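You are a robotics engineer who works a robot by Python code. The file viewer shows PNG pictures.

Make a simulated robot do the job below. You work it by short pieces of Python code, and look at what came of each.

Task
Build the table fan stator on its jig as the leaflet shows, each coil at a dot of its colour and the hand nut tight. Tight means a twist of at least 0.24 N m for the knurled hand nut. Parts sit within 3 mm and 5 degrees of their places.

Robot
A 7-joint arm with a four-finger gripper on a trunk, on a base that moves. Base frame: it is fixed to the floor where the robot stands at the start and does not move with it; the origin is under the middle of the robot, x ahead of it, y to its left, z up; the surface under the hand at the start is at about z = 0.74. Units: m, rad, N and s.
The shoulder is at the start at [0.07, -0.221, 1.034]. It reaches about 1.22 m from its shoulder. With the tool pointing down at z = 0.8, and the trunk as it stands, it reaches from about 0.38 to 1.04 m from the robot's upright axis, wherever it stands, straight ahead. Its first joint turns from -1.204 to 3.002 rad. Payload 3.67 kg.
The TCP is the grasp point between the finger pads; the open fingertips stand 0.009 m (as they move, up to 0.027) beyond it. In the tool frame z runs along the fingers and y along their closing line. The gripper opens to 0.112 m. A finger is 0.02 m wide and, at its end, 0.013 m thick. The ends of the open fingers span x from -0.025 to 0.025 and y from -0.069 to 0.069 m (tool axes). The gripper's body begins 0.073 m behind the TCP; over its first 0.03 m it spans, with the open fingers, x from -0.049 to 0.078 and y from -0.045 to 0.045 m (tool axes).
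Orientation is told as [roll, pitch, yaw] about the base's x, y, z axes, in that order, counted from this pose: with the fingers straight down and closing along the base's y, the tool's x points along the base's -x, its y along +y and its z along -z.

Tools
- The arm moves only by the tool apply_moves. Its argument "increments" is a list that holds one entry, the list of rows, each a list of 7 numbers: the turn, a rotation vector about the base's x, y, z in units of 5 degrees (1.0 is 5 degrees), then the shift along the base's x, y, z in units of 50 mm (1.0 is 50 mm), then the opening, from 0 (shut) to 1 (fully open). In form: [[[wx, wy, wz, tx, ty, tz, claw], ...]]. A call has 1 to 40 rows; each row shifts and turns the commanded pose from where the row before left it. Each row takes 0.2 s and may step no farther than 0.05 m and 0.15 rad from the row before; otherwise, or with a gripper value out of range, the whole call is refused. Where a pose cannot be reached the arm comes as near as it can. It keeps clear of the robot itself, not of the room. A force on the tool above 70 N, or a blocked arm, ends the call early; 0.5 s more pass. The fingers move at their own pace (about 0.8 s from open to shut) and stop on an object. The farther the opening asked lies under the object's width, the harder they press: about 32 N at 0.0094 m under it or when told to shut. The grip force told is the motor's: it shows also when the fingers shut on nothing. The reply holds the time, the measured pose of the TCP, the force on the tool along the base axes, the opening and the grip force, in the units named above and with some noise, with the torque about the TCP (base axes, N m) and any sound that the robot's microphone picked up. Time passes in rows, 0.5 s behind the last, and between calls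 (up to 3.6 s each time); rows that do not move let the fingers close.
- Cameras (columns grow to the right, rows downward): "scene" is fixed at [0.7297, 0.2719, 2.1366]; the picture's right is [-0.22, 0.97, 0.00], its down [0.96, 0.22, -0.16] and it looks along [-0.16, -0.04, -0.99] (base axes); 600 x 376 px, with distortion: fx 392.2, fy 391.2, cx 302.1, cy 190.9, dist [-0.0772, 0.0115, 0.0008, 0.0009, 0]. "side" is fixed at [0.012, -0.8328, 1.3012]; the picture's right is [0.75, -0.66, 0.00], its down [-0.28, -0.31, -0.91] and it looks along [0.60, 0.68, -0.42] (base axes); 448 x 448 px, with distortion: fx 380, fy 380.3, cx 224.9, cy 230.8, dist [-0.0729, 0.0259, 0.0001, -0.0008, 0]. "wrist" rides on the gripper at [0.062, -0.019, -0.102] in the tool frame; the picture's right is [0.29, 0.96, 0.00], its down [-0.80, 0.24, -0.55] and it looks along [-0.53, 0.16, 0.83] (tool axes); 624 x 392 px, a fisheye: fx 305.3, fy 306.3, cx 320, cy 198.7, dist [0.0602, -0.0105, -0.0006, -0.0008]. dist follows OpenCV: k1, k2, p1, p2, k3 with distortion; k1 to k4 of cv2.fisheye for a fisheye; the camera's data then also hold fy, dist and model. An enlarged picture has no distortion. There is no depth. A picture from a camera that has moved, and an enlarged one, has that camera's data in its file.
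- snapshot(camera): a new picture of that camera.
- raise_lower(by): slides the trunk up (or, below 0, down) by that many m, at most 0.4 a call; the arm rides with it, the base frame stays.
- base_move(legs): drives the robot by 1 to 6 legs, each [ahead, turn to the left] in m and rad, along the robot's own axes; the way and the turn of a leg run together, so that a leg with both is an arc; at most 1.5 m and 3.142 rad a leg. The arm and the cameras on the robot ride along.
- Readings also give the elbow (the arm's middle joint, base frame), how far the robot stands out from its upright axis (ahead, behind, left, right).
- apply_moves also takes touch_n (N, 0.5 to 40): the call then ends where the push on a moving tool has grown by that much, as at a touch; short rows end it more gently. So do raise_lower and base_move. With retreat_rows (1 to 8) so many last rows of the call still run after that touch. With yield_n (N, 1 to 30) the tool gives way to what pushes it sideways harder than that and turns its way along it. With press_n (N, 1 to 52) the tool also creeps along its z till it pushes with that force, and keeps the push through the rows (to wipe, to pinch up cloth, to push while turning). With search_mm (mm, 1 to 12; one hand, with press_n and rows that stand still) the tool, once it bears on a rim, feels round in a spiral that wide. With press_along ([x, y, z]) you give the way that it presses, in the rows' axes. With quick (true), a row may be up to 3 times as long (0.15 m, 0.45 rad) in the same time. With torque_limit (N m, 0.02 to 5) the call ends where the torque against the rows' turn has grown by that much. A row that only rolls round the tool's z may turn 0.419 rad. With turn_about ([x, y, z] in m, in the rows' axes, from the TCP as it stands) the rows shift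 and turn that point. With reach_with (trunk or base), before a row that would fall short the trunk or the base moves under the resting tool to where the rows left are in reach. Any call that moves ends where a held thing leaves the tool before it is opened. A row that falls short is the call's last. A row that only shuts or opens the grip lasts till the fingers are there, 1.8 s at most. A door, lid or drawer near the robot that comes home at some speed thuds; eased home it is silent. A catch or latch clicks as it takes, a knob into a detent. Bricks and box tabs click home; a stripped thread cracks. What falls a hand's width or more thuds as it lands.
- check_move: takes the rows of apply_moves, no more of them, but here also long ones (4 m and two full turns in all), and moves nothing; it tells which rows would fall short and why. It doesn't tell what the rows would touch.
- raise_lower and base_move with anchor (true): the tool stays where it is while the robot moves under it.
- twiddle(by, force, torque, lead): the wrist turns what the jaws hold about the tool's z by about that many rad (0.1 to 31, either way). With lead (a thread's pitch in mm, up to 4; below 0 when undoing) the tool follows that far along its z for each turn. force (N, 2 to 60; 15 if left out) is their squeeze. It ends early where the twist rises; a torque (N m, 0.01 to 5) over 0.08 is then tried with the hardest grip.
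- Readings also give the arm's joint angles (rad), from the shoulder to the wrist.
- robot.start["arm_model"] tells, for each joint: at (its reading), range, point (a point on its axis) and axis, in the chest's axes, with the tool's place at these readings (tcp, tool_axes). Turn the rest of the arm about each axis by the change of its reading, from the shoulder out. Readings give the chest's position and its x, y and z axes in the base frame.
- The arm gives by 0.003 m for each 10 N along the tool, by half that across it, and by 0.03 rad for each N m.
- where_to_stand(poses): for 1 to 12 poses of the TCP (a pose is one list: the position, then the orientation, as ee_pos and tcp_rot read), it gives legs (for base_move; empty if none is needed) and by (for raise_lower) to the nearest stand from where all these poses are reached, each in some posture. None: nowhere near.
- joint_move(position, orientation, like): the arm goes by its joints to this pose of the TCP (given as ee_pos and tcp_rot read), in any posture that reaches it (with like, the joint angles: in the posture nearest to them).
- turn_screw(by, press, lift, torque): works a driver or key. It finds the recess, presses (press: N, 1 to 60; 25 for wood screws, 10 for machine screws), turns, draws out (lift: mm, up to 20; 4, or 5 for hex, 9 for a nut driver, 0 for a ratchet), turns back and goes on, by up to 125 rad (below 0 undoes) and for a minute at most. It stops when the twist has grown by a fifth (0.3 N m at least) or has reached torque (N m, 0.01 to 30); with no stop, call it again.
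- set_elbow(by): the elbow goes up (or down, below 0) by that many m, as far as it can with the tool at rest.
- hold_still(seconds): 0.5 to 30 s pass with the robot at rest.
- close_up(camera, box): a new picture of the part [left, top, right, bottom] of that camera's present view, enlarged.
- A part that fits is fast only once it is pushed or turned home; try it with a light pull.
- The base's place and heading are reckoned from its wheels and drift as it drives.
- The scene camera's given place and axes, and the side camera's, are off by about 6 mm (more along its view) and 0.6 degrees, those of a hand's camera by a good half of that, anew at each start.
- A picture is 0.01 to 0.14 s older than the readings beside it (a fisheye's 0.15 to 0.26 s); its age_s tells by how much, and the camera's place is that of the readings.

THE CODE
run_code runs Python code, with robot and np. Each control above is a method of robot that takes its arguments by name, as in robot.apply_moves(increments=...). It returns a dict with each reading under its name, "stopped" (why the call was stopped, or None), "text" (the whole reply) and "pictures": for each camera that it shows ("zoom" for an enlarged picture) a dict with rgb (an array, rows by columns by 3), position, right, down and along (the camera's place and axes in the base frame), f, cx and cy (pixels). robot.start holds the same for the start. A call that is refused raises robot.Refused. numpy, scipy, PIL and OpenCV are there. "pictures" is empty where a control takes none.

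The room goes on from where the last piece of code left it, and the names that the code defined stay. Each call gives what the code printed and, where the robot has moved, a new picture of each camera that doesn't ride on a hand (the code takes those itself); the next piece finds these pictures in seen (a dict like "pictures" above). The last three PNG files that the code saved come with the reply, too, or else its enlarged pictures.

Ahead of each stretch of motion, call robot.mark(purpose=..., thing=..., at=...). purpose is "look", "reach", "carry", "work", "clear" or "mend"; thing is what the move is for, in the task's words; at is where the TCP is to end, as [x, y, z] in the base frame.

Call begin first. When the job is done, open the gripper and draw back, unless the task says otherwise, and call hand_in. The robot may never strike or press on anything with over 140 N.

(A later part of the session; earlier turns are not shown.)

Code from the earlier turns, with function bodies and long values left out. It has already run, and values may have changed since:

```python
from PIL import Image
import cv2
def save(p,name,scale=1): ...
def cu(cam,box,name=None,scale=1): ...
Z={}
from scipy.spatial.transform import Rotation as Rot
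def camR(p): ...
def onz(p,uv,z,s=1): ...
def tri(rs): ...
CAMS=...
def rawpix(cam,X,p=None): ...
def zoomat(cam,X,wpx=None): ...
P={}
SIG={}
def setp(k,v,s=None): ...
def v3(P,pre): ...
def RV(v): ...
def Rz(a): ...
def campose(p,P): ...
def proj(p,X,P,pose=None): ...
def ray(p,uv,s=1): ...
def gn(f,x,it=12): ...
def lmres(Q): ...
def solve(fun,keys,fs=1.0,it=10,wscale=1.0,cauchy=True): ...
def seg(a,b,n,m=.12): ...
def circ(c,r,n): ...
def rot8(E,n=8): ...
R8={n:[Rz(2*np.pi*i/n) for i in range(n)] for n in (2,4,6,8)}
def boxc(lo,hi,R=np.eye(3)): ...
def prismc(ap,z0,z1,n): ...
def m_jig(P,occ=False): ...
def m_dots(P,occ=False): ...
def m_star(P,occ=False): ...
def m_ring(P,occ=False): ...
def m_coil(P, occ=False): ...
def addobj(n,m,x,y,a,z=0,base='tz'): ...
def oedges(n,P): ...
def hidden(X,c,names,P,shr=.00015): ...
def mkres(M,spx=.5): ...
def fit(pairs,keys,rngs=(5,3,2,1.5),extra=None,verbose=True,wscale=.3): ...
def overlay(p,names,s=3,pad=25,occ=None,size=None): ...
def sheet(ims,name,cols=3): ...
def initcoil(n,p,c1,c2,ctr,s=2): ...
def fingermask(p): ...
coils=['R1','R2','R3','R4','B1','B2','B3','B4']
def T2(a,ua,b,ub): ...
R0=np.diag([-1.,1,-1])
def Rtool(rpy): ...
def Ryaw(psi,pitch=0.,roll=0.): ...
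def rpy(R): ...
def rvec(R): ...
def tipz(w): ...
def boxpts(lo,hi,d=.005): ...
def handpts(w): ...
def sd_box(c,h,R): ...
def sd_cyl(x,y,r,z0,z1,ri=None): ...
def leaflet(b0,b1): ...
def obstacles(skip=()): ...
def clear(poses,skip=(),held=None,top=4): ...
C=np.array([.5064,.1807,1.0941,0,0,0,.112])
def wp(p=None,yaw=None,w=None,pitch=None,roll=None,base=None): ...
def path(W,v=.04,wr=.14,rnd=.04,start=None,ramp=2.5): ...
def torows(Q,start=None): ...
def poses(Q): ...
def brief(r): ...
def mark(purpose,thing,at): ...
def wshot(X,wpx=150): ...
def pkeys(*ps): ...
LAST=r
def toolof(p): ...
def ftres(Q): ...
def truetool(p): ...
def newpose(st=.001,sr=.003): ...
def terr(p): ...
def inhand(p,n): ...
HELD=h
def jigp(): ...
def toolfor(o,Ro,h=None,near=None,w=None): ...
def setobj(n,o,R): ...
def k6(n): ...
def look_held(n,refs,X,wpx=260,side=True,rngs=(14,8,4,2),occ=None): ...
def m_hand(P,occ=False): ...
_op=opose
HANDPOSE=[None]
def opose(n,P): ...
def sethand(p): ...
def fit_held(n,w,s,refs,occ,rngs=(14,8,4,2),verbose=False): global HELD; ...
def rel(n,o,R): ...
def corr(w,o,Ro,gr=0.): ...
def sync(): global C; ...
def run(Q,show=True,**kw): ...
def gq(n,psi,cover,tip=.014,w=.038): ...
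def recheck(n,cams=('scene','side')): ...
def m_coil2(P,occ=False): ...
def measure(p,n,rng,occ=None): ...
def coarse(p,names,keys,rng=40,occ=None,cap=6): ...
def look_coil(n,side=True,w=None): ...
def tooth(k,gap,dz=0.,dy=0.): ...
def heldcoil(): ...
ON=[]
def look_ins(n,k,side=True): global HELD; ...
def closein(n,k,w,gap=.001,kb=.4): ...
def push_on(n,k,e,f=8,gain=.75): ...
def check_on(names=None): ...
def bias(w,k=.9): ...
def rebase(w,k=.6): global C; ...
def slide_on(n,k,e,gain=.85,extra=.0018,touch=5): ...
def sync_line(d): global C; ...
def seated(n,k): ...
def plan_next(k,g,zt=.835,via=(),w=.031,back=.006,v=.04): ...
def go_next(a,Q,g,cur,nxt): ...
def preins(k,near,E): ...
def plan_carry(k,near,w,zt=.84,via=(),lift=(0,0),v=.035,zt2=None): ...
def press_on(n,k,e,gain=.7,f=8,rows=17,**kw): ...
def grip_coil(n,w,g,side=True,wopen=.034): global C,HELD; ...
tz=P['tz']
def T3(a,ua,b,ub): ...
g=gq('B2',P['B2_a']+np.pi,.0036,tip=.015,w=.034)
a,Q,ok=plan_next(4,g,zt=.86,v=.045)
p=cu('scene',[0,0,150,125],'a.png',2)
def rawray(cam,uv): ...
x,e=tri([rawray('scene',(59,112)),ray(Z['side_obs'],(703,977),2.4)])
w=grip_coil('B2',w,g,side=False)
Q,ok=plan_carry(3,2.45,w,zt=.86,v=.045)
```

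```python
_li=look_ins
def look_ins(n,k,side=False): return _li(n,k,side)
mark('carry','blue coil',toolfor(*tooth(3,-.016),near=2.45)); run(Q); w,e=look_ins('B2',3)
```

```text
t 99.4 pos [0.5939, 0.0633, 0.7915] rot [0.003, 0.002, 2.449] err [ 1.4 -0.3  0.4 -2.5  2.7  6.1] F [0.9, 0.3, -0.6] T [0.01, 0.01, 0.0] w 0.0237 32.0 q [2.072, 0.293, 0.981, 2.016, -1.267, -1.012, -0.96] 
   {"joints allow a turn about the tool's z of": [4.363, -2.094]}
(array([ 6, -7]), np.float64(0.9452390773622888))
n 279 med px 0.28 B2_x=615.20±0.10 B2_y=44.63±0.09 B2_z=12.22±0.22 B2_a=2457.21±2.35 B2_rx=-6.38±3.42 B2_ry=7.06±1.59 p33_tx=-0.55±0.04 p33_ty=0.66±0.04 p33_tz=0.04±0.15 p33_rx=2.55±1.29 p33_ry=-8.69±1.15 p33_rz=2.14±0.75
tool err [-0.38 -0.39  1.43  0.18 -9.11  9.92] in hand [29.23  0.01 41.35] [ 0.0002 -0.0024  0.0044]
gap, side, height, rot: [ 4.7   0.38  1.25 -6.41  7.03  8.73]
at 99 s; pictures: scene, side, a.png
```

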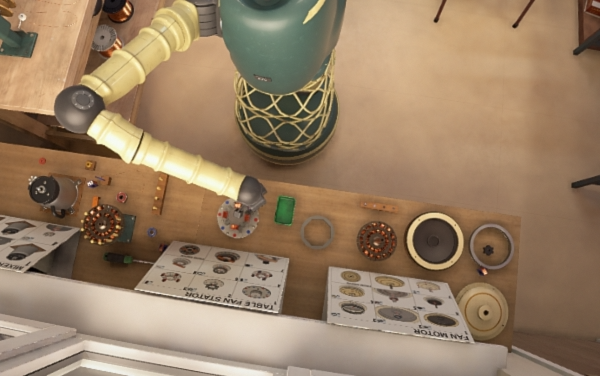

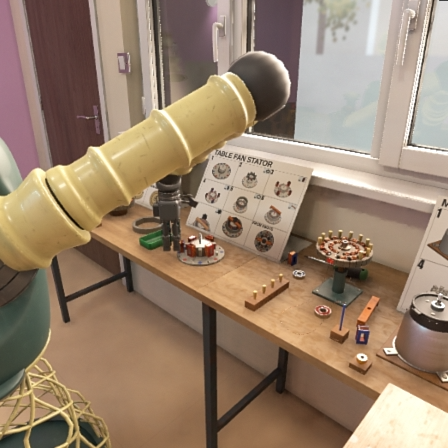

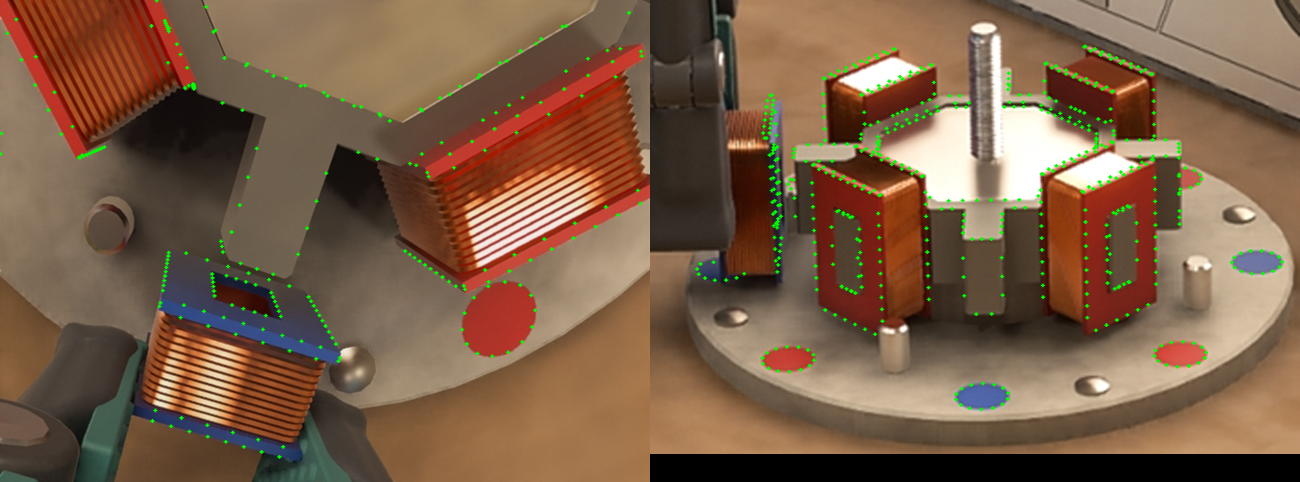

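```python
ONK={'R4':-2,'R2':0,'R3':2,'R1':4}
for n in coils: setp(n+'_dr',0,.0005)
setp('on_dz',-.0004,.0005)
def opose(n,P):
    if n=='hand': return HANDPOSE[0]
    if n in ONK:
        o,R=_op('star',P); R=R@R8[8][ONK[n]%8]
        return o+R@[P['s_ah']+P['c_t']/2+P[n+'_dr'],0,P['s_h']/2-P['c_h']/2+P['on_dz']],R
    return _op(n,P)
def seated(n,k): ON.append(n); ONK[n]=k
setp('star_x',P['jig_x'],.0004); setp('star_y',P['jig_y'],.0004); setp('star_a',P['jig_a']+.004,.008)
def look_ins(n,k,side=True):
    global HELD
    newpose(.001,.002); o,R=tooth(k,-.025); w=wshot(o+[0,0,.019],230); t,Rt=truetool(w); setobj(n,t+Rt@HELD[0],Rt@HELD[1]); sethand(w)
    w2=wshot(t+Rt@HELD[0]+[0,0,.02],170)
    occ=['jig','star',n,'hand']+ON; refs=['star']+ON
    print(coarse(w,refs,pkeys(w)[:2],25,occ))
    fit([(x,m,occ) for x in (w,w2) for m in ['star','jig']],pkeys(w),rngs=(5,3),verbose=False)
    t,Rt=truetool(w); setobj(n,t+Rt@HELD[0],Rt@HELD[1]); sethand(w)
    s=zoomat('side',o+[0,0,.019])
    fit([(w2,n,occ)],k6(n),rngs=(8,4,2),verbose=False)
    fit([(x,m,occ) for x in (w,w2) for m in refs+['jig',n]]+([(s,m,occ) for m in refs] if side else []),k6(n)+pkeys(w)+['star_x','star_y','star_a','on_dz']+[m+'_dr' for m in ON],rngs=(3,2,1.5),verbose=True)
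    HELD=inhand(w,n); print('tool err',(terr(w)*1e3).round(2),'in hand',(HELD[0]*1e3).round(2),Rot.from_matrix(R0@HELD[1]).as_euler('xyz'))
    e=rel(n,*tooth(k,0)); e[1]-=e[3]*.019; e[0]+=e[4]*.019; print('gap, side, height, rot:',(e*1e3).round(2))
    sheet([overlay(x,refs+['jig',n],size=650,occ=occ) for x in (w,s)],'a.png')
    return w,e
w,e=look_ins('B2',3)
```

```text
(array([ 3, -6]), np.float64(0.9721542781716049))
n 570 med px 0.25 B2_x=615.27±0.11 B2_y=44.52±0.09 B2_z=11.36±0.21 B2_a=2455.15±2.46 B2_rx=2.00±3.52 B2_ry=3.04±1.66 p34_tx=-0.11±0.06 p34_ty=0.75±0.07 p34_tz=-0.71±0.12 p34_rx=-1.73±1.38 p34_ry=0.03±1.18 p34_rz=0.14±0.93 star_x=661.25±0.04 star_y=6.88±0.06 star_a=86.46±1.17 on_dz=-0.49±0.07 R4_dr=0.00±0.11 R2_dr=0.21±0.16 R3_dr=-0.10±0.05 R1_dr=-0.08±0.04
tool err [ 0.06 -0.29  0.69 -4.06 -0.38  7.93] in hand [29.24 -0.01 41.35] [-0.0003 -0.0023  0.0043]
gap, side, height, rot: [ 4.91  0.74  0.39  1.98  3.05 12.5 ]
at 99 s; pictures: a.png
```

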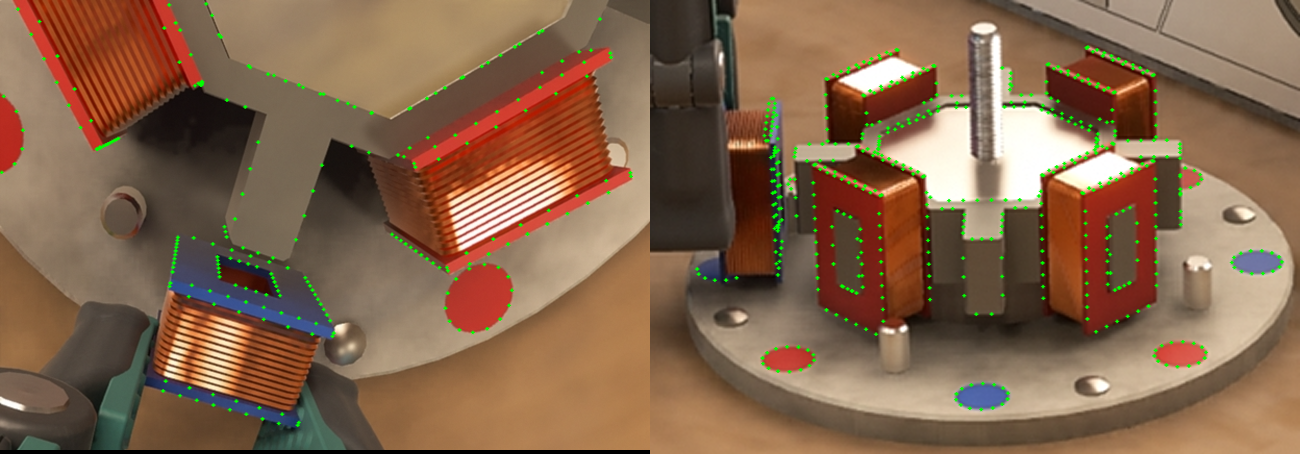

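```python
def press_on(n,k,e,gain=.6,f=8,rows=17,**kw):
    o,R=tooth(k,0); dyaw=-e[5]*.6; d=-R@[0,e[1]*gain-dyaw*HELD[0][0],e[2]*gain]; fw=-R[:,0]*max(0,e[0]-.003)
    mark('work',('red' if n[0]=='R' else 'blue')+' coil',C[:3]+d-R[:,0]*(e[0]+.0159))
    Q=np.array([wp(C[:3]+d+fw*min(1,(i+1)/3),yaw=C[5]+dyaw) for i in range(rows)])
    r=run(Q,press_n=f,press_along=[float(x) for x in -R[:,0]],**kw)
    if 'now the measured' not in r['text']: sync_line(R[:,0]); C[:3]-=R[:,0]*.0015
    return look_ins(n,k)
w,e=press_on('B2',3,e)
```

```text
t 103.0 pos [0.609, 0.0506, 0.7918] rot [0.002, -0.002, 2.441] err [ 14.6 -12.3   0.9   0.9   5.1   5.6] F [-8.7, 5.7, 2.4] T [0.04, 0.12, 0.0] w 0.0237 32.1 q [2.07, 0.316, 0.967, 1.993, -1.255, -1.014, -1.002] 
   {'mean force': [-2.54, 2.61, 0.3], "joints allow a turn about the tool's z of": [4.363, -1.92]}
(array([-3,  8]), np.float64(0.9457122659780104))
n 623 med px 0.25 B2_x=630.75±0.15 B2_y=30.45±0.13 B2_z=10.74±0.21 B2_a=2451.74±2.67 B2_rx=22.53±2.95 B2_ry=-5.77±4.80 p35_tx=0.93±0.05 p35_ty=-1.02±0.05 p35_tz=0.33±0.09 p35_rx=-0.98±1.00 p35_ry=-2.53±1.02 p35_rz=-0.66±0.71 star_x=661.05±0.03 star_y=6.63±0.03 star_a=89.20±0.95 on_dz=-0.38±0.07 R4_dr=-0.16±0.11 R2_dr=0.04±0.15 R3_dr=-0.24±0.04 R1_dr=-0.08±0.04
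tool err [-1.16  0.11  0.51  1.45  2.51  5.81] in hand [29.09  0.79 41.39] [ 0.0226 -0.0054  0.0105]
gap, side, height, rot: [-16.14   0.73  -0.23  22.55  -5.7    6.35]
at 103 s; pictures: scene, side, a.png
```

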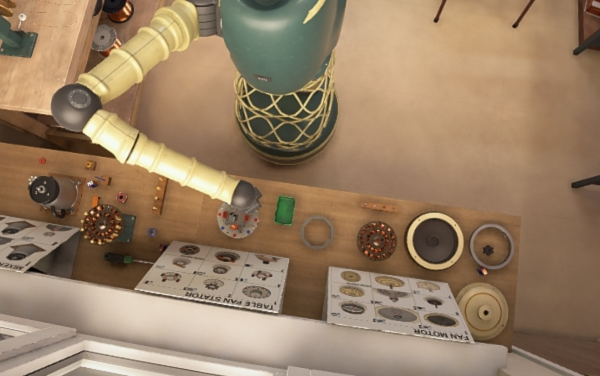

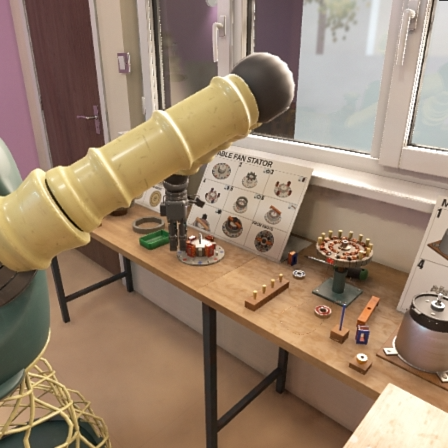

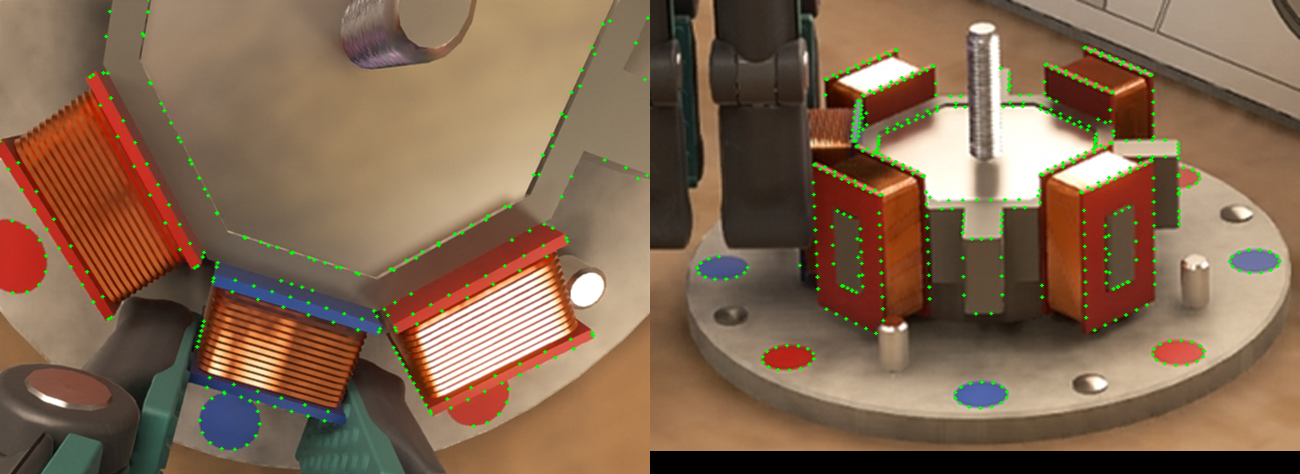

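```python
seated('B2',3)
def release(k,thing,to):
    o,R=tooth(k,0); mark('clear',thing,to); q=wp(C[:3]+R[:,0]*.0008); run(np.array([q,wp(w=.031,base=q)]),show=False)
g=gq('B3',P['B3_a']-np.pi,.0036,tip=.018,w=.032)
o,R=tooth(3,0); a=wp(C[:3]+R[:,0]*.0008,w=.031); b=wp(C[:3]+R[:,0]*.008+[0,0,.003],base=a,roll=0,pitch=0)
Q=path([b,wp([b[0]-.005,b[1]+.003,.85],base=b,yaw=C[5]-.05),wp([.58,-.05,.91],base=b,yaw=1.5),wp([.59,-.42,.92],base=g,yaw=-1.4),wp([g[0],g[1],.905],base=g),wp([g[0],g[1],.885],base=g)],start=a,v=.04,wr=.149,rnd=.03,ramp=2)
print(len(Q),clear(poses(Q),skip=['core']),robot.check_move(increments=[torows(Q[:40],a)])['text'])
```

```text
37 [('plate', np.float64(22.7), 0), ('needle', np.float64(26.2), 36), ('table', np.float64(31.1), 0), ('jar2', np.float64(35.7), 36)] every row is in reach
at 103 s; pictures: scene, side
```

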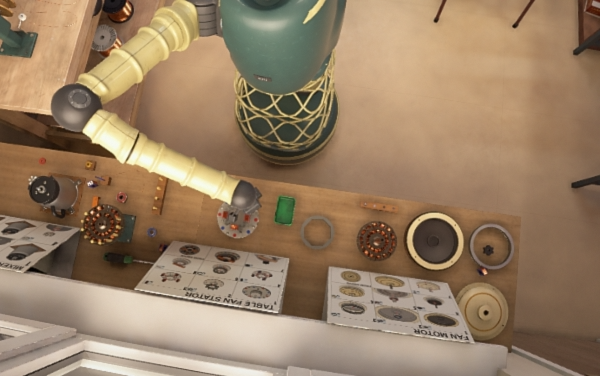

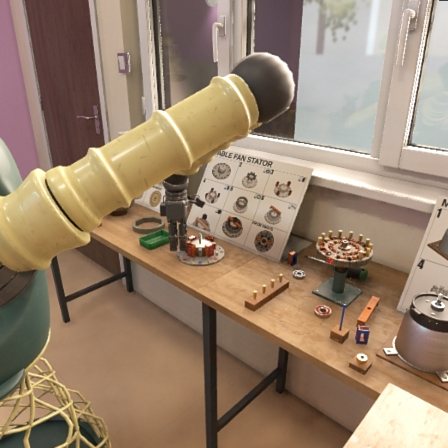

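```python
release(3,'blue coil',Q[3]); mark('reach','blue coil',g); run(Q); print(LAST['elbow'])
w=look_coil('B3'); check_on(); save(robot.snapshot(camera='wrist')['pictures']['wrist'],'c.png',1.6)
```

```text
t 112.0 pos [0.6497, -0.5665, 0.8848] rot [-0.001, -0.003, -2.459] err [ 2.1 -1.2 -0.2 -1.1  3.   4.9] F [-0.7, 0.3, 0.7] T [0.03, -0.02, -0.05] w 0.0312 0.0 q [2.698, 0.524, -0.279, 1.805, -0.461, -0.792, 2.293] 
   {"joints allow a turn about the tool's z of": [1.92, -5.76]}
[0.2907, -0.4904, 1.4203]
(array([-12,  -5]), np.float64(0.9976789721986722))
n 50 med px 0.15 p36_tx=1.17±0.26 p36_ty=-1.83±0.29 p36_tz=-0.21±0.57 p36_rx=-0.92±2.41 p36_ry=-2.14±2.19 p36_rz=-0.54±2.99 B3_a=686.09±5.20
tool err [ 1.25 -2.43  0.27 -0.12 -0.04  4.46] coil in tool [ 29.47  -2.56 146.05] [ 0.0001 -0.     -3.1377]
at 112 s; pictures: scene, side, a.png, b.png, c.png
```

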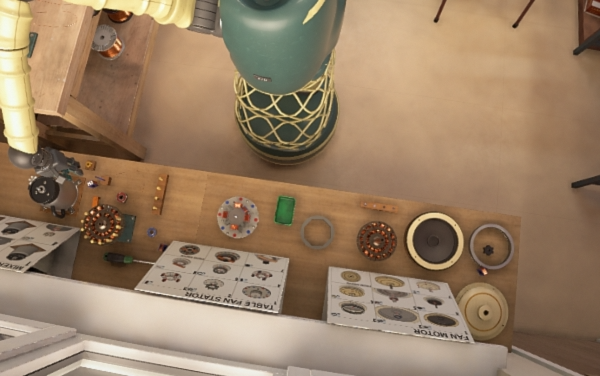

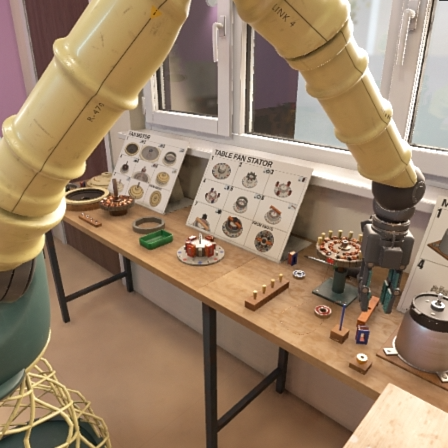

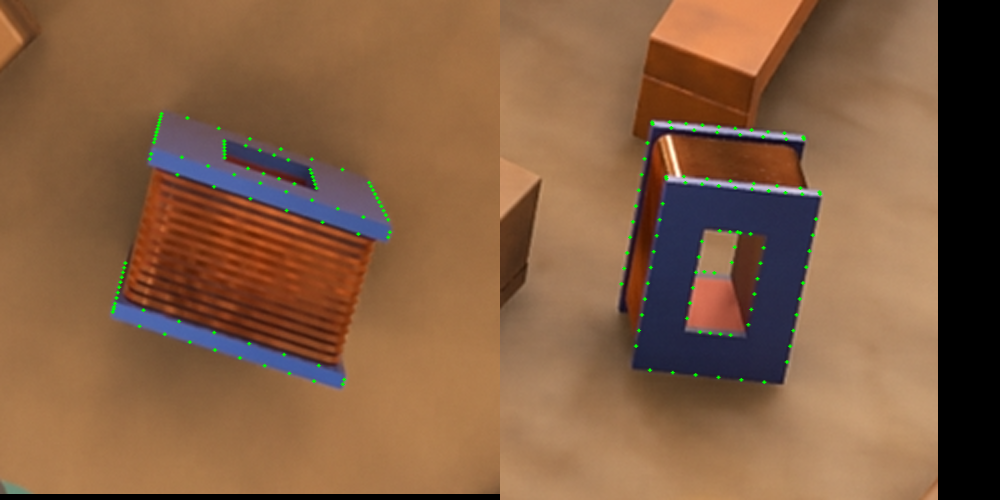

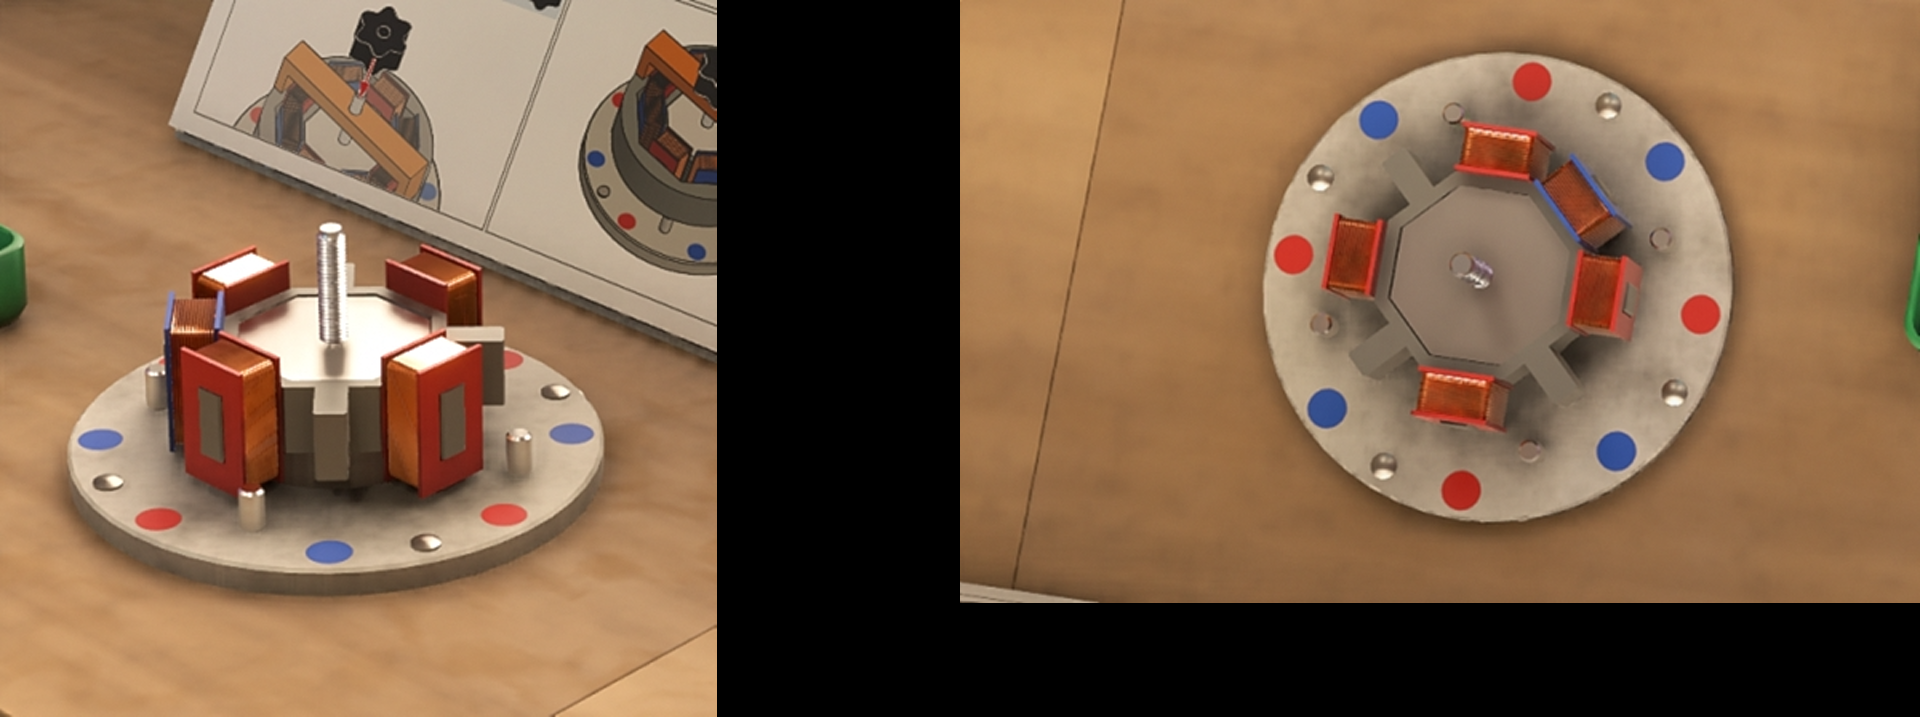

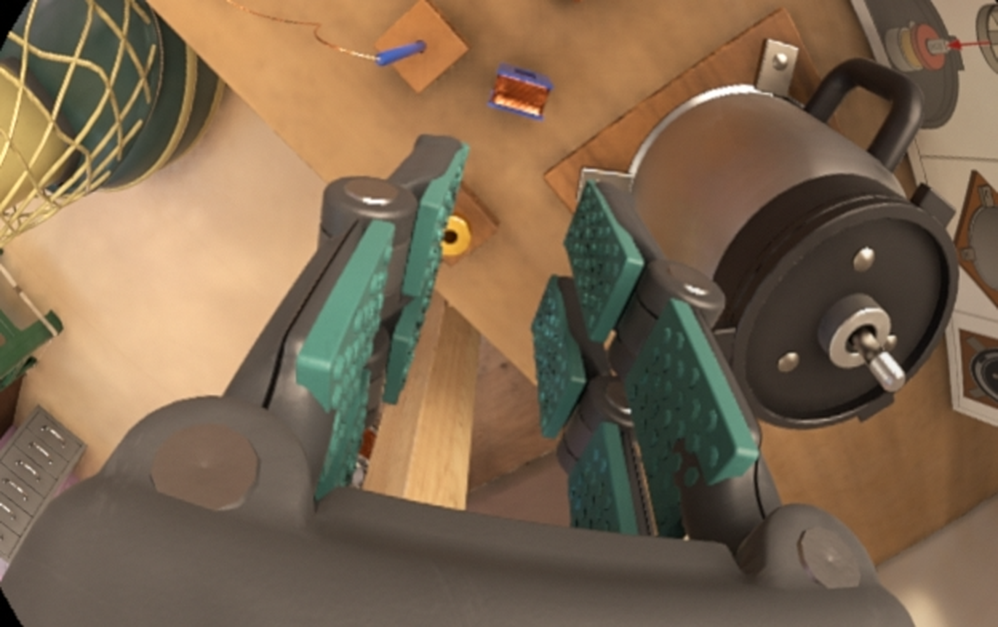

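```python
C=C.copy(); C[:3]+=bias(w)*.9; C[6]=.0312; g[6]=.0312
run(path([wp([g[0],g[1],tz+.072],yaw=P['B3_a']-np.pi-.004)],v=.025,ramp=2))
w=look_coil('B3')
h=inhand(w,'B3')
if abs(h[0][1])<.003 and abs(h[0][0]-.029)<.003:
    w=grip_coil('B3',w,g)
    Q,ok=plan_carry(-3,-2.27,w,zt=.905,via=[wp([.60,-.40,.905],yaw=-2.4)],v=.045,zt2=.86)
```

```text
t 114.0 pos [0.6491, -0.5649, 0.8115] rot [-0.001, -0.003, -2.457] err [ 1.5  0.4  0.3 -1.1  3.   2.5] F [-0.6, 0.8, 0.3] T [-0.03, -0.02, -0.01] w 0.0312 0.1 q [2.587, 0.543, -0.269, 1.822, -0.476, -0.668, 2.309] 
   {"joints allow a turn about the tool's z of": [1.92, -5.76]}
(array([-11, -11]), np.float64(0.9808131273374859))
n 51 med px 0.19 p37_tx=0.31±0.11 p37_ty=-1.88±0.13 p37_tz=-1.46±0.32 p37_rx=-0.37±2.26 p37_ry=-0.16±1.96 p37_rz=-0.40±2.99 B3_a=689.43±4.44
tool err [ 0.77 -0.67  0.07  0.22  0.73  4.99] coil in tool [28.76 -0.69 72.05] [-0.0006 -0.0004 -3.1392]
t 115.7 pos [0.6465, -0.5627, 0.7844] rot [0.006, -0.004, -2.447] err [-0.9  2.4  0.2 -7.2 -0.7  7.2] F [-0.3, -0.1, 0.3] T [0.03, -0.02, -0.01] w 0.0233 31.8 q [2.543, 0.548, -0.264, 1.827, -0.492, -0.621, 2.314] 
   {"joints allow a turn about the tool's z of": [1.92, -5.76]}
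(array([-29,  -1]), np.float64(0.8833403848828859))
n 59 med px 0.12 B3_x=670.11±0.06 B3_y=-547.14±0.10 B3_z=0.17±0.24 B3_a=664.58±3.37 B3_rx=-1.91±3.40 B3_ry=1.12±1.57
tool err [ 0.89  0.14  0.11 -5.24 -1.32  6.04] coil in tool [28.24  0.05 44.87] [-0.003   0.0011 -0.0289]
20 [('plate', 2.3, 19), ('core', 4.4, 19), ('ynut', 11.8, 0), ('block', 14.5, 0), ('yblock', 15.3, 0), ('needle', 15.5, 0)] every row is in reach
at 116 s; pictures: scene, side, a.png, c.png
```

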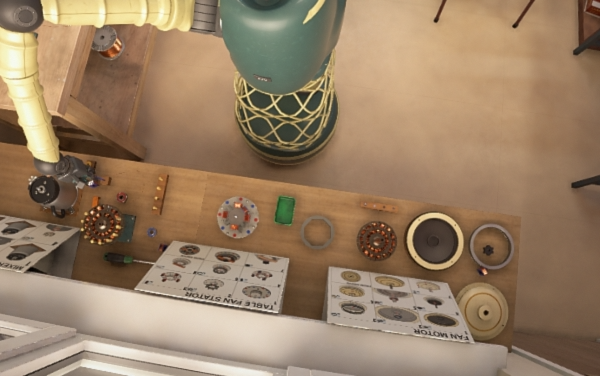

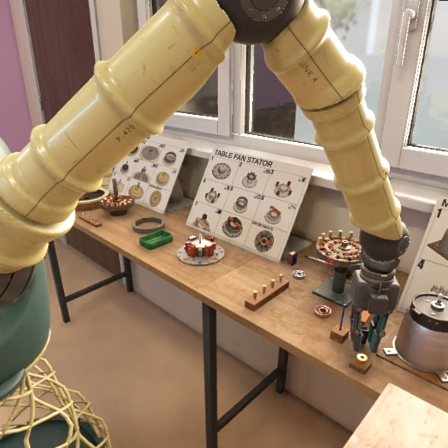

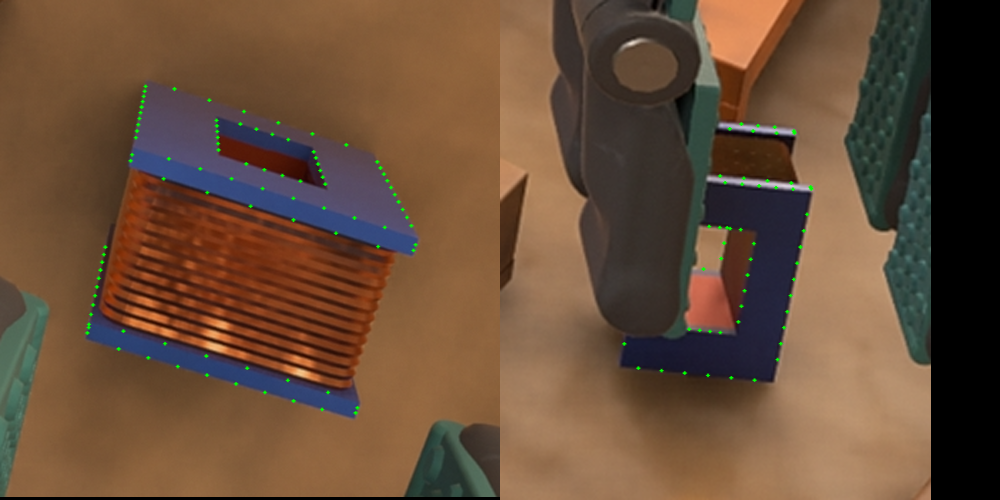

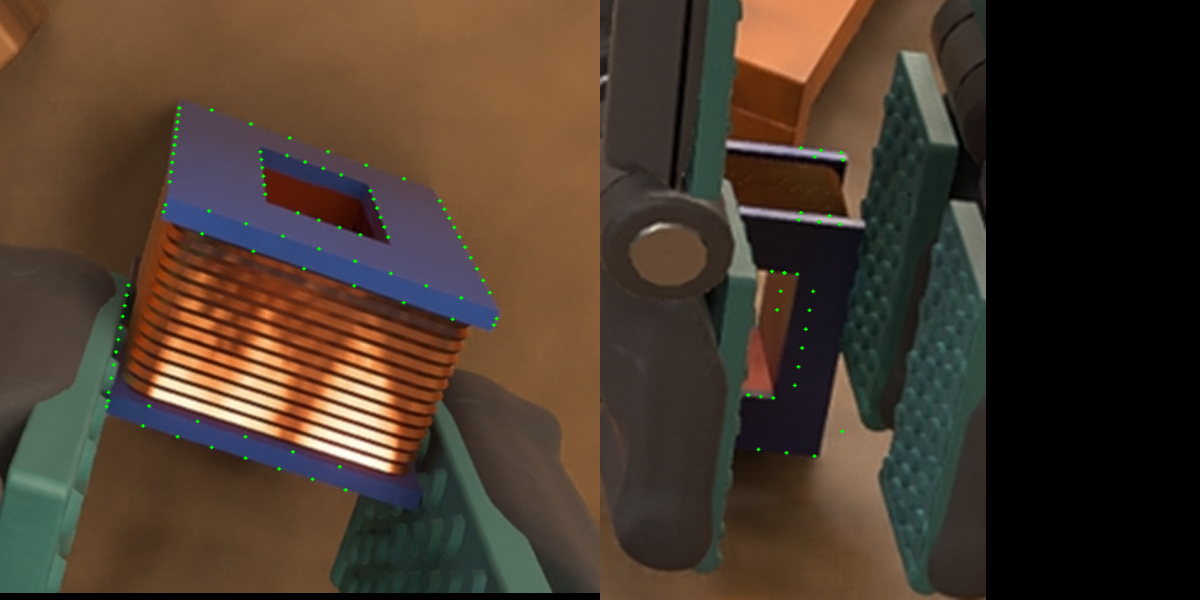

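```python
mark('carry','blue coil',toolfor(*tooth(-3,-.016),near=-2.27)); run(Q); w,e=look_ins('B3',-3)
```

```text
t 120.0 pos [0.6051, -0.0591, 0.7954] rot [0.004, -0.003, -2.235] err [ 0.4  1.7  0.6 -2.1  0.4  3.1] F [-0.1, -0.1, -0.5] T [-0.03, 0.02, -0.03] w 0.0233 32.2 q [2.539, -0.12, 0.278, 2.108, -0.161, -0.429, 2.679] 
   {"joints allow a turn about the tool's z of": [0.524, -6.283]}
(array([ 10, -14]), np.float64(0.9308190058683868))
n 396 med px 0.2 B3_x=621.79±0.08 B3_y=-39.23±0.10 B3_z=11.29±0.22 B3_a=-2263.92±2.55 B3_rx=2.95±3.34 B3_ry=-0.73±1.69 p39_tx=-1.73±0.07 p39_ty=-1.41±0.06 p39_tz=-0.23±0.11 p39_rx=1.28±1.15 p39_ry=-2.28±1.31 p39_rz=-0.71±0.85 star_x=661.02±0.05 star_y=6.57±0.04 star_a=90.17±1.19 on_dz=-0.50±0.10 R4_dr=-0.00±0.04 R2_dr=0.13±0.24 R3_dr=-0.10±0.35 R1_dr=-0.14±0.05 B2_dr=-0.00±0.50
tool err [-0.5  -0.33  0.78 -2.19 -1.7   3.18] in hand [28.21  0.08 45.01] [-0.0028  0.0009 -0.029 ]
gap, side, height, rot: [ 5.73 -0.84  0.32  2.95 -0.73  2.11]
at 120 s; pictures: scene, side, a.png
```

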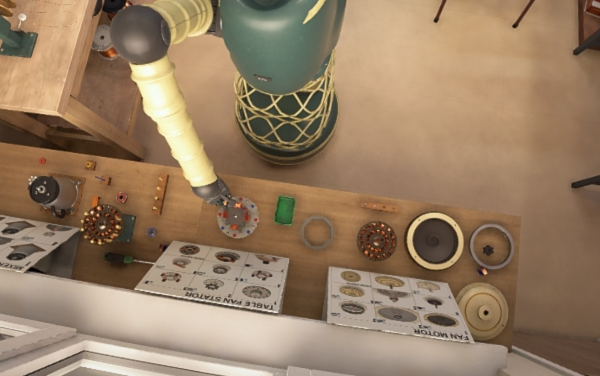

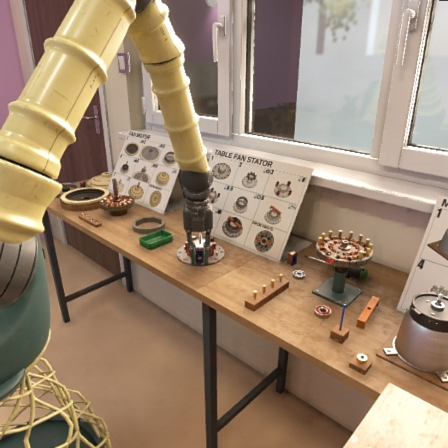

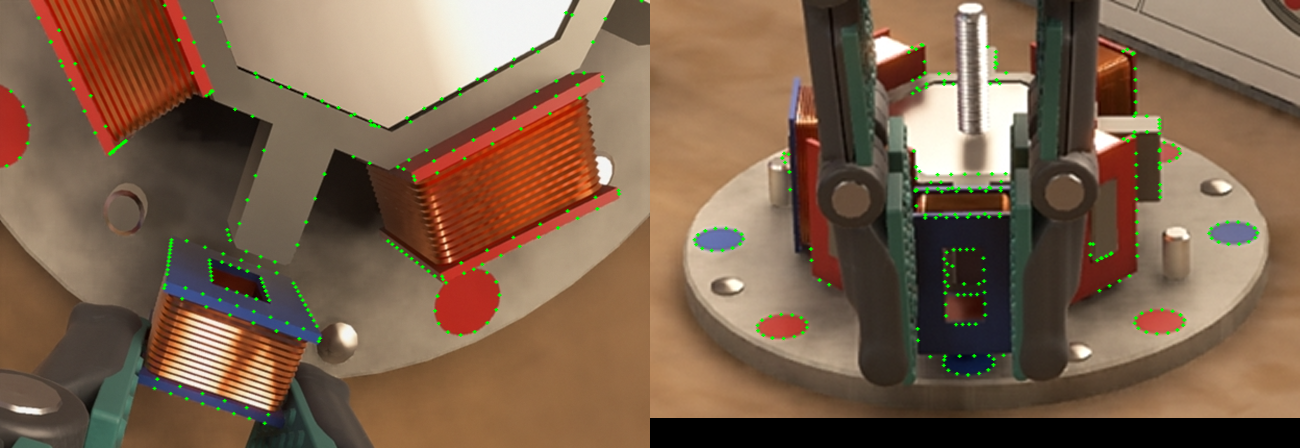

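```python
w,e=press_on('B3',-3,e)
g=gq('B1',P['B1_a']-np.pi,.0033,tip=.017,w=.0345)
def plan_next(k,g,zt=.835,via=(),v=.04):
    o,R=tooth(k,0); a=wp(C[:3]+R[:,0]*.0008,w=.031); b=wp(C[:3]+R[:,0]*.009+[0,0,.003],base=a,roll=0,pitch=0)
    Q=path([b,wp([b[0],b[1],zt]+R[:,0]*.003,base=b)]+list(via)+[wp([g[0],g[1],max(zt,g[2]+.05)],base=g),wp([g[0],g[1],P['tz']+.073],base=g)],start=a,rnd=.03,v=v)
    c=clear(poses(Q),skip=['core']); ck=robot.check_move(increments=[torows(Q[:40],a)])['text']
    print(len(Q),c,clear(poses([g])),ck)
    return a,Q,(c[0][1]>5 and ck.startswith('every'))
a,Q,ok=plan_next(-3,g,zt=.845)
```

```text
t 123.6 pos [0.6184, -0.0421, 0.7944] rot [0.006, -0.01, -2.24] err [11.6 16.9 -0.2 -8.8  3.1 -0.6] F [-4.0, -6.9, -0.7] T [-0.14, 0.05, -0.04] w 0.0233 31.7 q [2.524, -0.145, 0.288, 2.059, -0.141, -0.461, 2.684] 
   {'mean force': [-1.5, -3.16, -0.67], "joints allow a turn about the tool's z of": [0.524, -6.283]}
(array([-1, -2]), np.float64(0.9738820504423782))
n 463 med px 0.24 B3_x=636.21±0.42 B3_y=-22.58±0.72 B3_z=10.68±0.31 B3_a=-2266.01±5.22 B3_rx=11.94±18.37 B3_ry=-5.62±9.29 p40_tx=-0.29±0.05 p40_ty=0.10±0.05 p40_tz=-0.04±0.09 p40_rx=2.80±1.18 p40_ry=-2.14±1.07 p40_rz=-0.82±0.78 star_x=660.87±0.03 star_y=6.98±0.03 star_a=85.80±1.02 on_dz=-0.39±0.09 R4_dr=-0.06±0.04 R2_dr=0.19±0.23 R3_dr=-0.17±0.35 R1_dr=-0.21±0.04 B2_dr=-0.17±0.07
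tool err [-2.46 -1.81  0.61 -6.92  1.37  0.51] in hand [28.19  0.44 45.11] [ 0.0055  0.0016 -0.0272]
gap, side, height, rot: [-16.17  -0.06  -0.3   11.95  -5.6    4.39]
12 [('B1', np.float64(9.5), 11), ('leaf1', np.float64(11.8), 8), ('plate', np.float64(23.8), 0), ('disc', np.float64(29.9), 11)] [('B1', np.float64(5.2), 0), ('brg2', np.float64(5.4), 0), ('table', np.float64(17.0), 0), ('disc', np.float64(29.8), 0)] every row is in reach
at 124 s; pictures: scene, side, a.png
```

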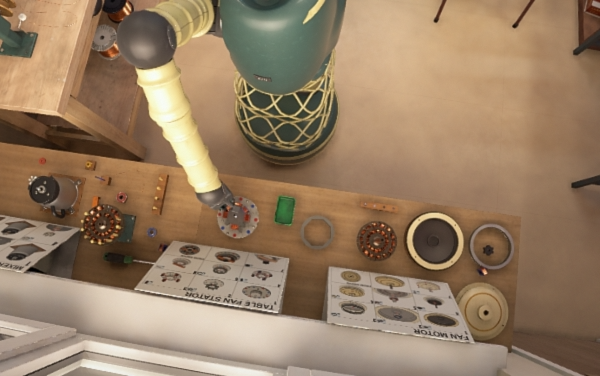

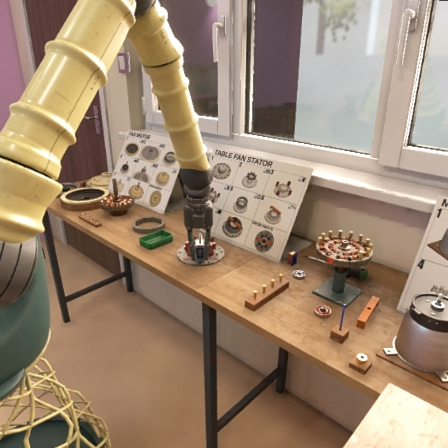

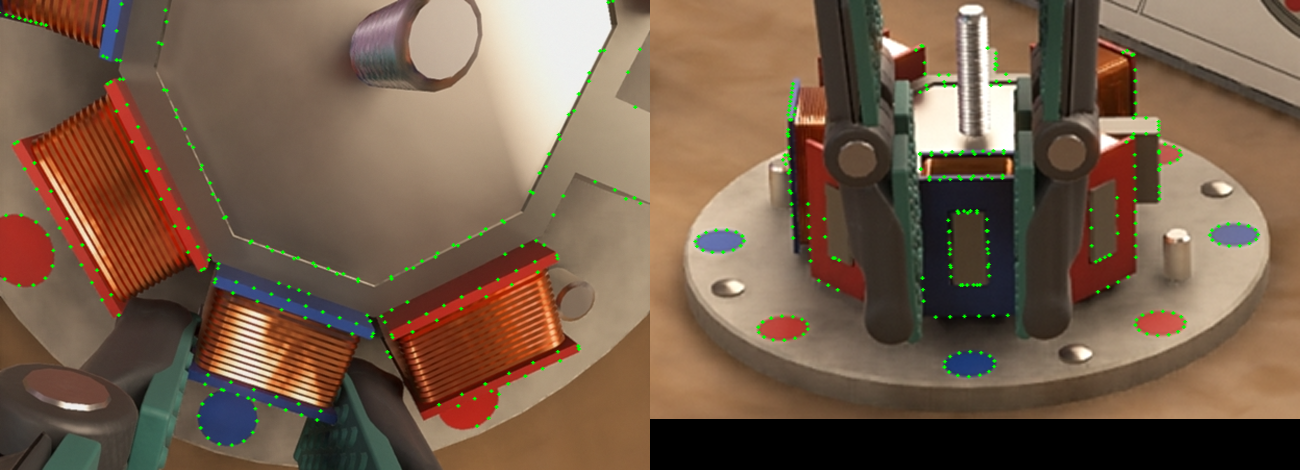

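```python
seated('B3',-3)
a,Q,ok=plan_next(-3,g,zt=.845,via=[wp([.74,-.22,.85],base=g,yaw=-1.65)])
if ok:
    release(-3,'blue coil',Q[3]); mark('reach','blue coil',g); run(Q); w=look_coil('B1'); check_on()
```

```text
12 [('B1', np.float64(9.5), 11), ('plate', np.float64(24.0), 0), ('leaf1', np.float64(28.0), 8), ('disc', np.float64(29.9), 11)] [('B1', np.float64(5.2), 0), ('brg2', np.float64(5.4), 0), ('table', np.float64(17.0), 0), ('disc', np.float64(29.8), 0)] every row is in reach
t 127.3 pos [0.827, -0.25, 0.8126] rot [0.006, -0.003, -1.611] err [-0.7  1.8  0.4 -3.2 -5.9  1.7] F [-0.2, -0.3, 0.7] T [-0.02, 0.03, 0.0] w 0.0344 0.0 q [2.3, 0.262, 0.232, 1.58, -0.496, -0.803, 1.932] 
   {"joints allow a turn about the tool's z of": [1.92, -5.236]}
(array([-3,  0]), np.float64(0.9790217010066994))
n 54 med px 0.15 p41_tx=0.20±0.15 p41_ty=0.02±0.09 p41_tz=0.10±0.29 p41_rx=1.93±1.32 p41_ry=0.42±2.83 p41_rz=-0.05±2.99 B1_a=1523.41±4.26
tool err [-0.21 -0.22  2.04 -0.57 -3.45  0.51] coil in tool [29.46 -0.05 75.03] [ 0.0035 -0.0004  3.1356]
at 127 s; pictures: scene, side, a.png, b.png
```

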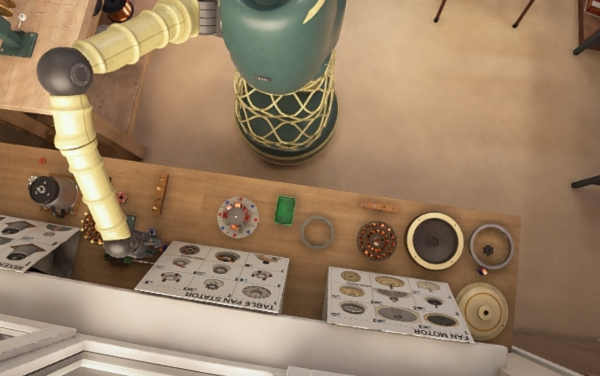

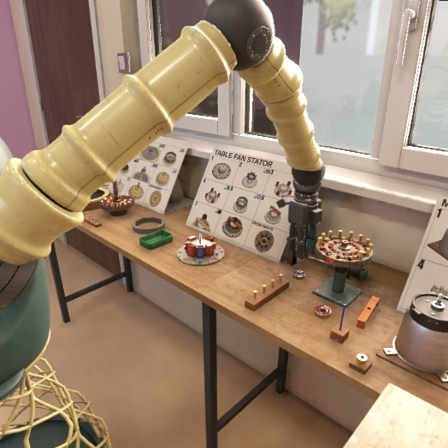

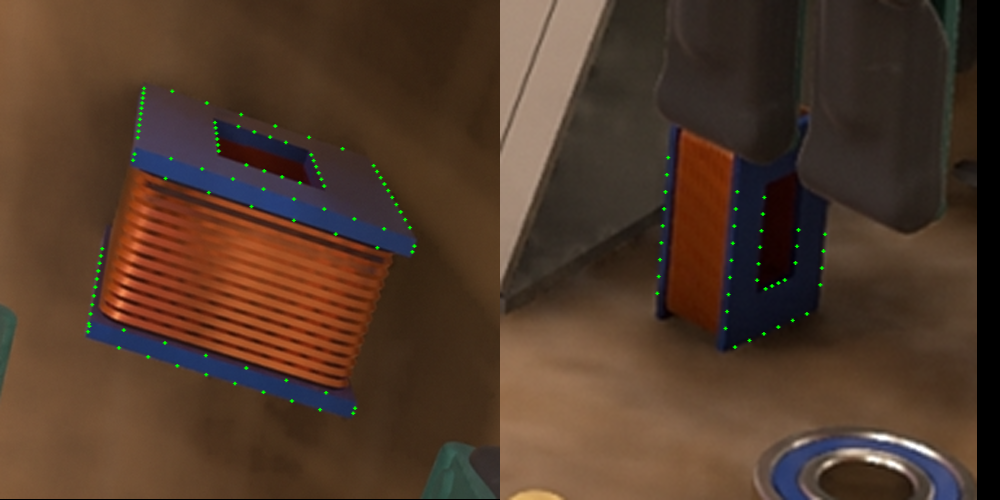

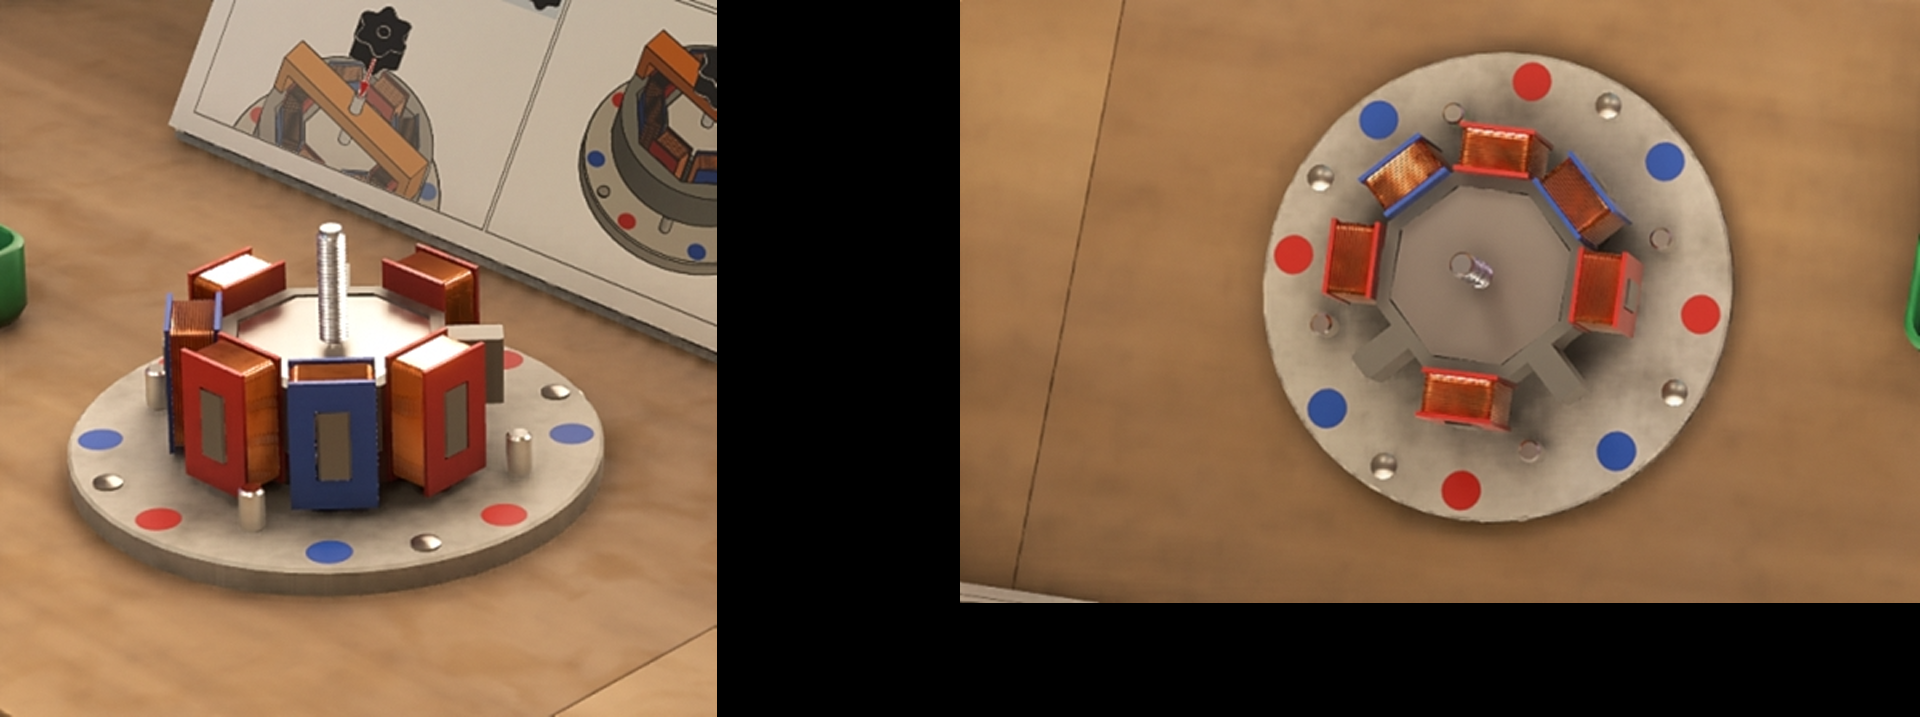

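```python
SIG['star_a']=.03
def refit_star(cams=('side','scene')):
    ps=[zoomat(c,jigp()+[0,0,.02]) for c in cams]; occ=['jig','star']+ON
    fit([(p,m,occ) for p in ps for m in ['star']+ON],['star_x','star_y','star_a'],rngs=(4,3),verbose=False)
    fit([(p,m,occ) for p in ps for m in ['star']+ON],['star_x','star_y','star_a','on_dz']+[m+'_dr' for m in ON],rngs=(2,1.5))
    sheet([overlay(p,occ,size=700) for p in ps],'b.png')
refit_star()
w=grip_coil('B1',w,g,wopen=.0345)
Q,ok=plan_carry(-1,-.7,w,zt=.845,via=[wp([.76,-.21,.85],yaw=-1.4)])
if ok and abs(LAST['grip_width']-.0235)<.001:
    mark('carry','blue coil',toolfor(*tooth(-1,-.016),near=-.7)); run(Q); w,e=look_ins('B1',-1)
```

```text
n 587 med px 0.29 star_x=660.95±0.06 star_y=7.01±0.06 star_a=110.44±1.28 on_dz=-0.24±0.06 R4_dr=0.50±0.09 R2_dr=-0.08±0.10 R3_dr=-0.23±0.11 R1_dr=-0.07±0.09 B2_dr=-0.18±0.08 B3_dr=0.03±0.11
t 128.8 pos [0.8261, -0.2506, 0.7821] rot [0.003, -0.002, -1.613] err [-1.6  1.1 -0.5 -2.1 -2.9  7.2] F [-0.3, 0.4, -0.1] T [0.04, -0.02, 0.02] w 0.0236 31.6 q [2.258, 0.251, 0.222, 1.576, -0.492, -0.761, 1.93] 
   {"joints allow a turn about the tool's z of": [1.92, -5.411]}
(array([ 8, -3]), np.float64(0.9107457642810652))
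n 57 med px 0.13 B1_x=828.84±0.14 B1_y=-222.64±0.06 B1_z=0.22±0.25 B1_a=1522.91±3.20 B1_rx=-0.09±4.17 B1_ry=1.15±1.52
tool err [-0.11  0.53 -0.16 -0.09 -3.63  9.07] coil in tool [28.57 -0.06 43.02] [-0.0035 -0.0012 -0.0076]
15 [('plate', 2.3, 14), ('core', 3.9, 14), ('brg2', 13.3, 0), ('leaf1', 18.0, 2), ('disc', 30.1, 0), ('stud', 47.9, 14)] every row is in reach
t 132.2 pos [0.7288, -0.0476, 0.7934] rot [0.006, 0.002, -0.662] err [-0.8  0.6  0.5  2.4 -0.9  5.4] F [-0.1, 0.5, -0.1] T [-0.02, -0.01, -0.03] w 0.0236 31.4 q [2.288, 0.157, 0.503, 1.794, -0.737, -0.733, 1.496] 
   {"joints allow a turn about the tool's z of": [2.269, -4.712]}
(array([-1,  9]), np.float64(0.8758631039195899))
n 617 med px 0.26 B1_x=707.66±0.11 B1_y=-30.41±0.08 B1_z=10.48±0.22 B1_a=-672.82±2.60 B1_rx=1.16±3.32 B1_ry=1.09±1.64 p43_tx=-0.87±0.06 p43_ty=0.34±0.08 p43_tz=0.19±0.13 p43_rx=1.07±1.31 p43_ry=0.89±1.22 p43_rz=0.10±0.91 star_x=661.00±0.04 star_y=6.89±0.05 star_a=109.28±0.95 on_dz=-0.35±0.08 R4_dr=0.25±0.05 R2_dr=-0.09±0.04 R3_dr=0.10±0.21 R1_dr=-0.06±0.10 B2_dr=-0.08±0.09 B3_dr=-0.03±0.22
tool err [ 0.54  0.01 -0.15  1.83  0.43  4.27] in hand [28.54 -0.01 43.11] [-0.0035 -0.0016 -0.0097]
gap, side, height, rot: [ 5.2   0.08 -0.49  1.16  1.09  3.3 ]
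at 132 s; pictures: scene, side, b.png, c.png, a.png
```

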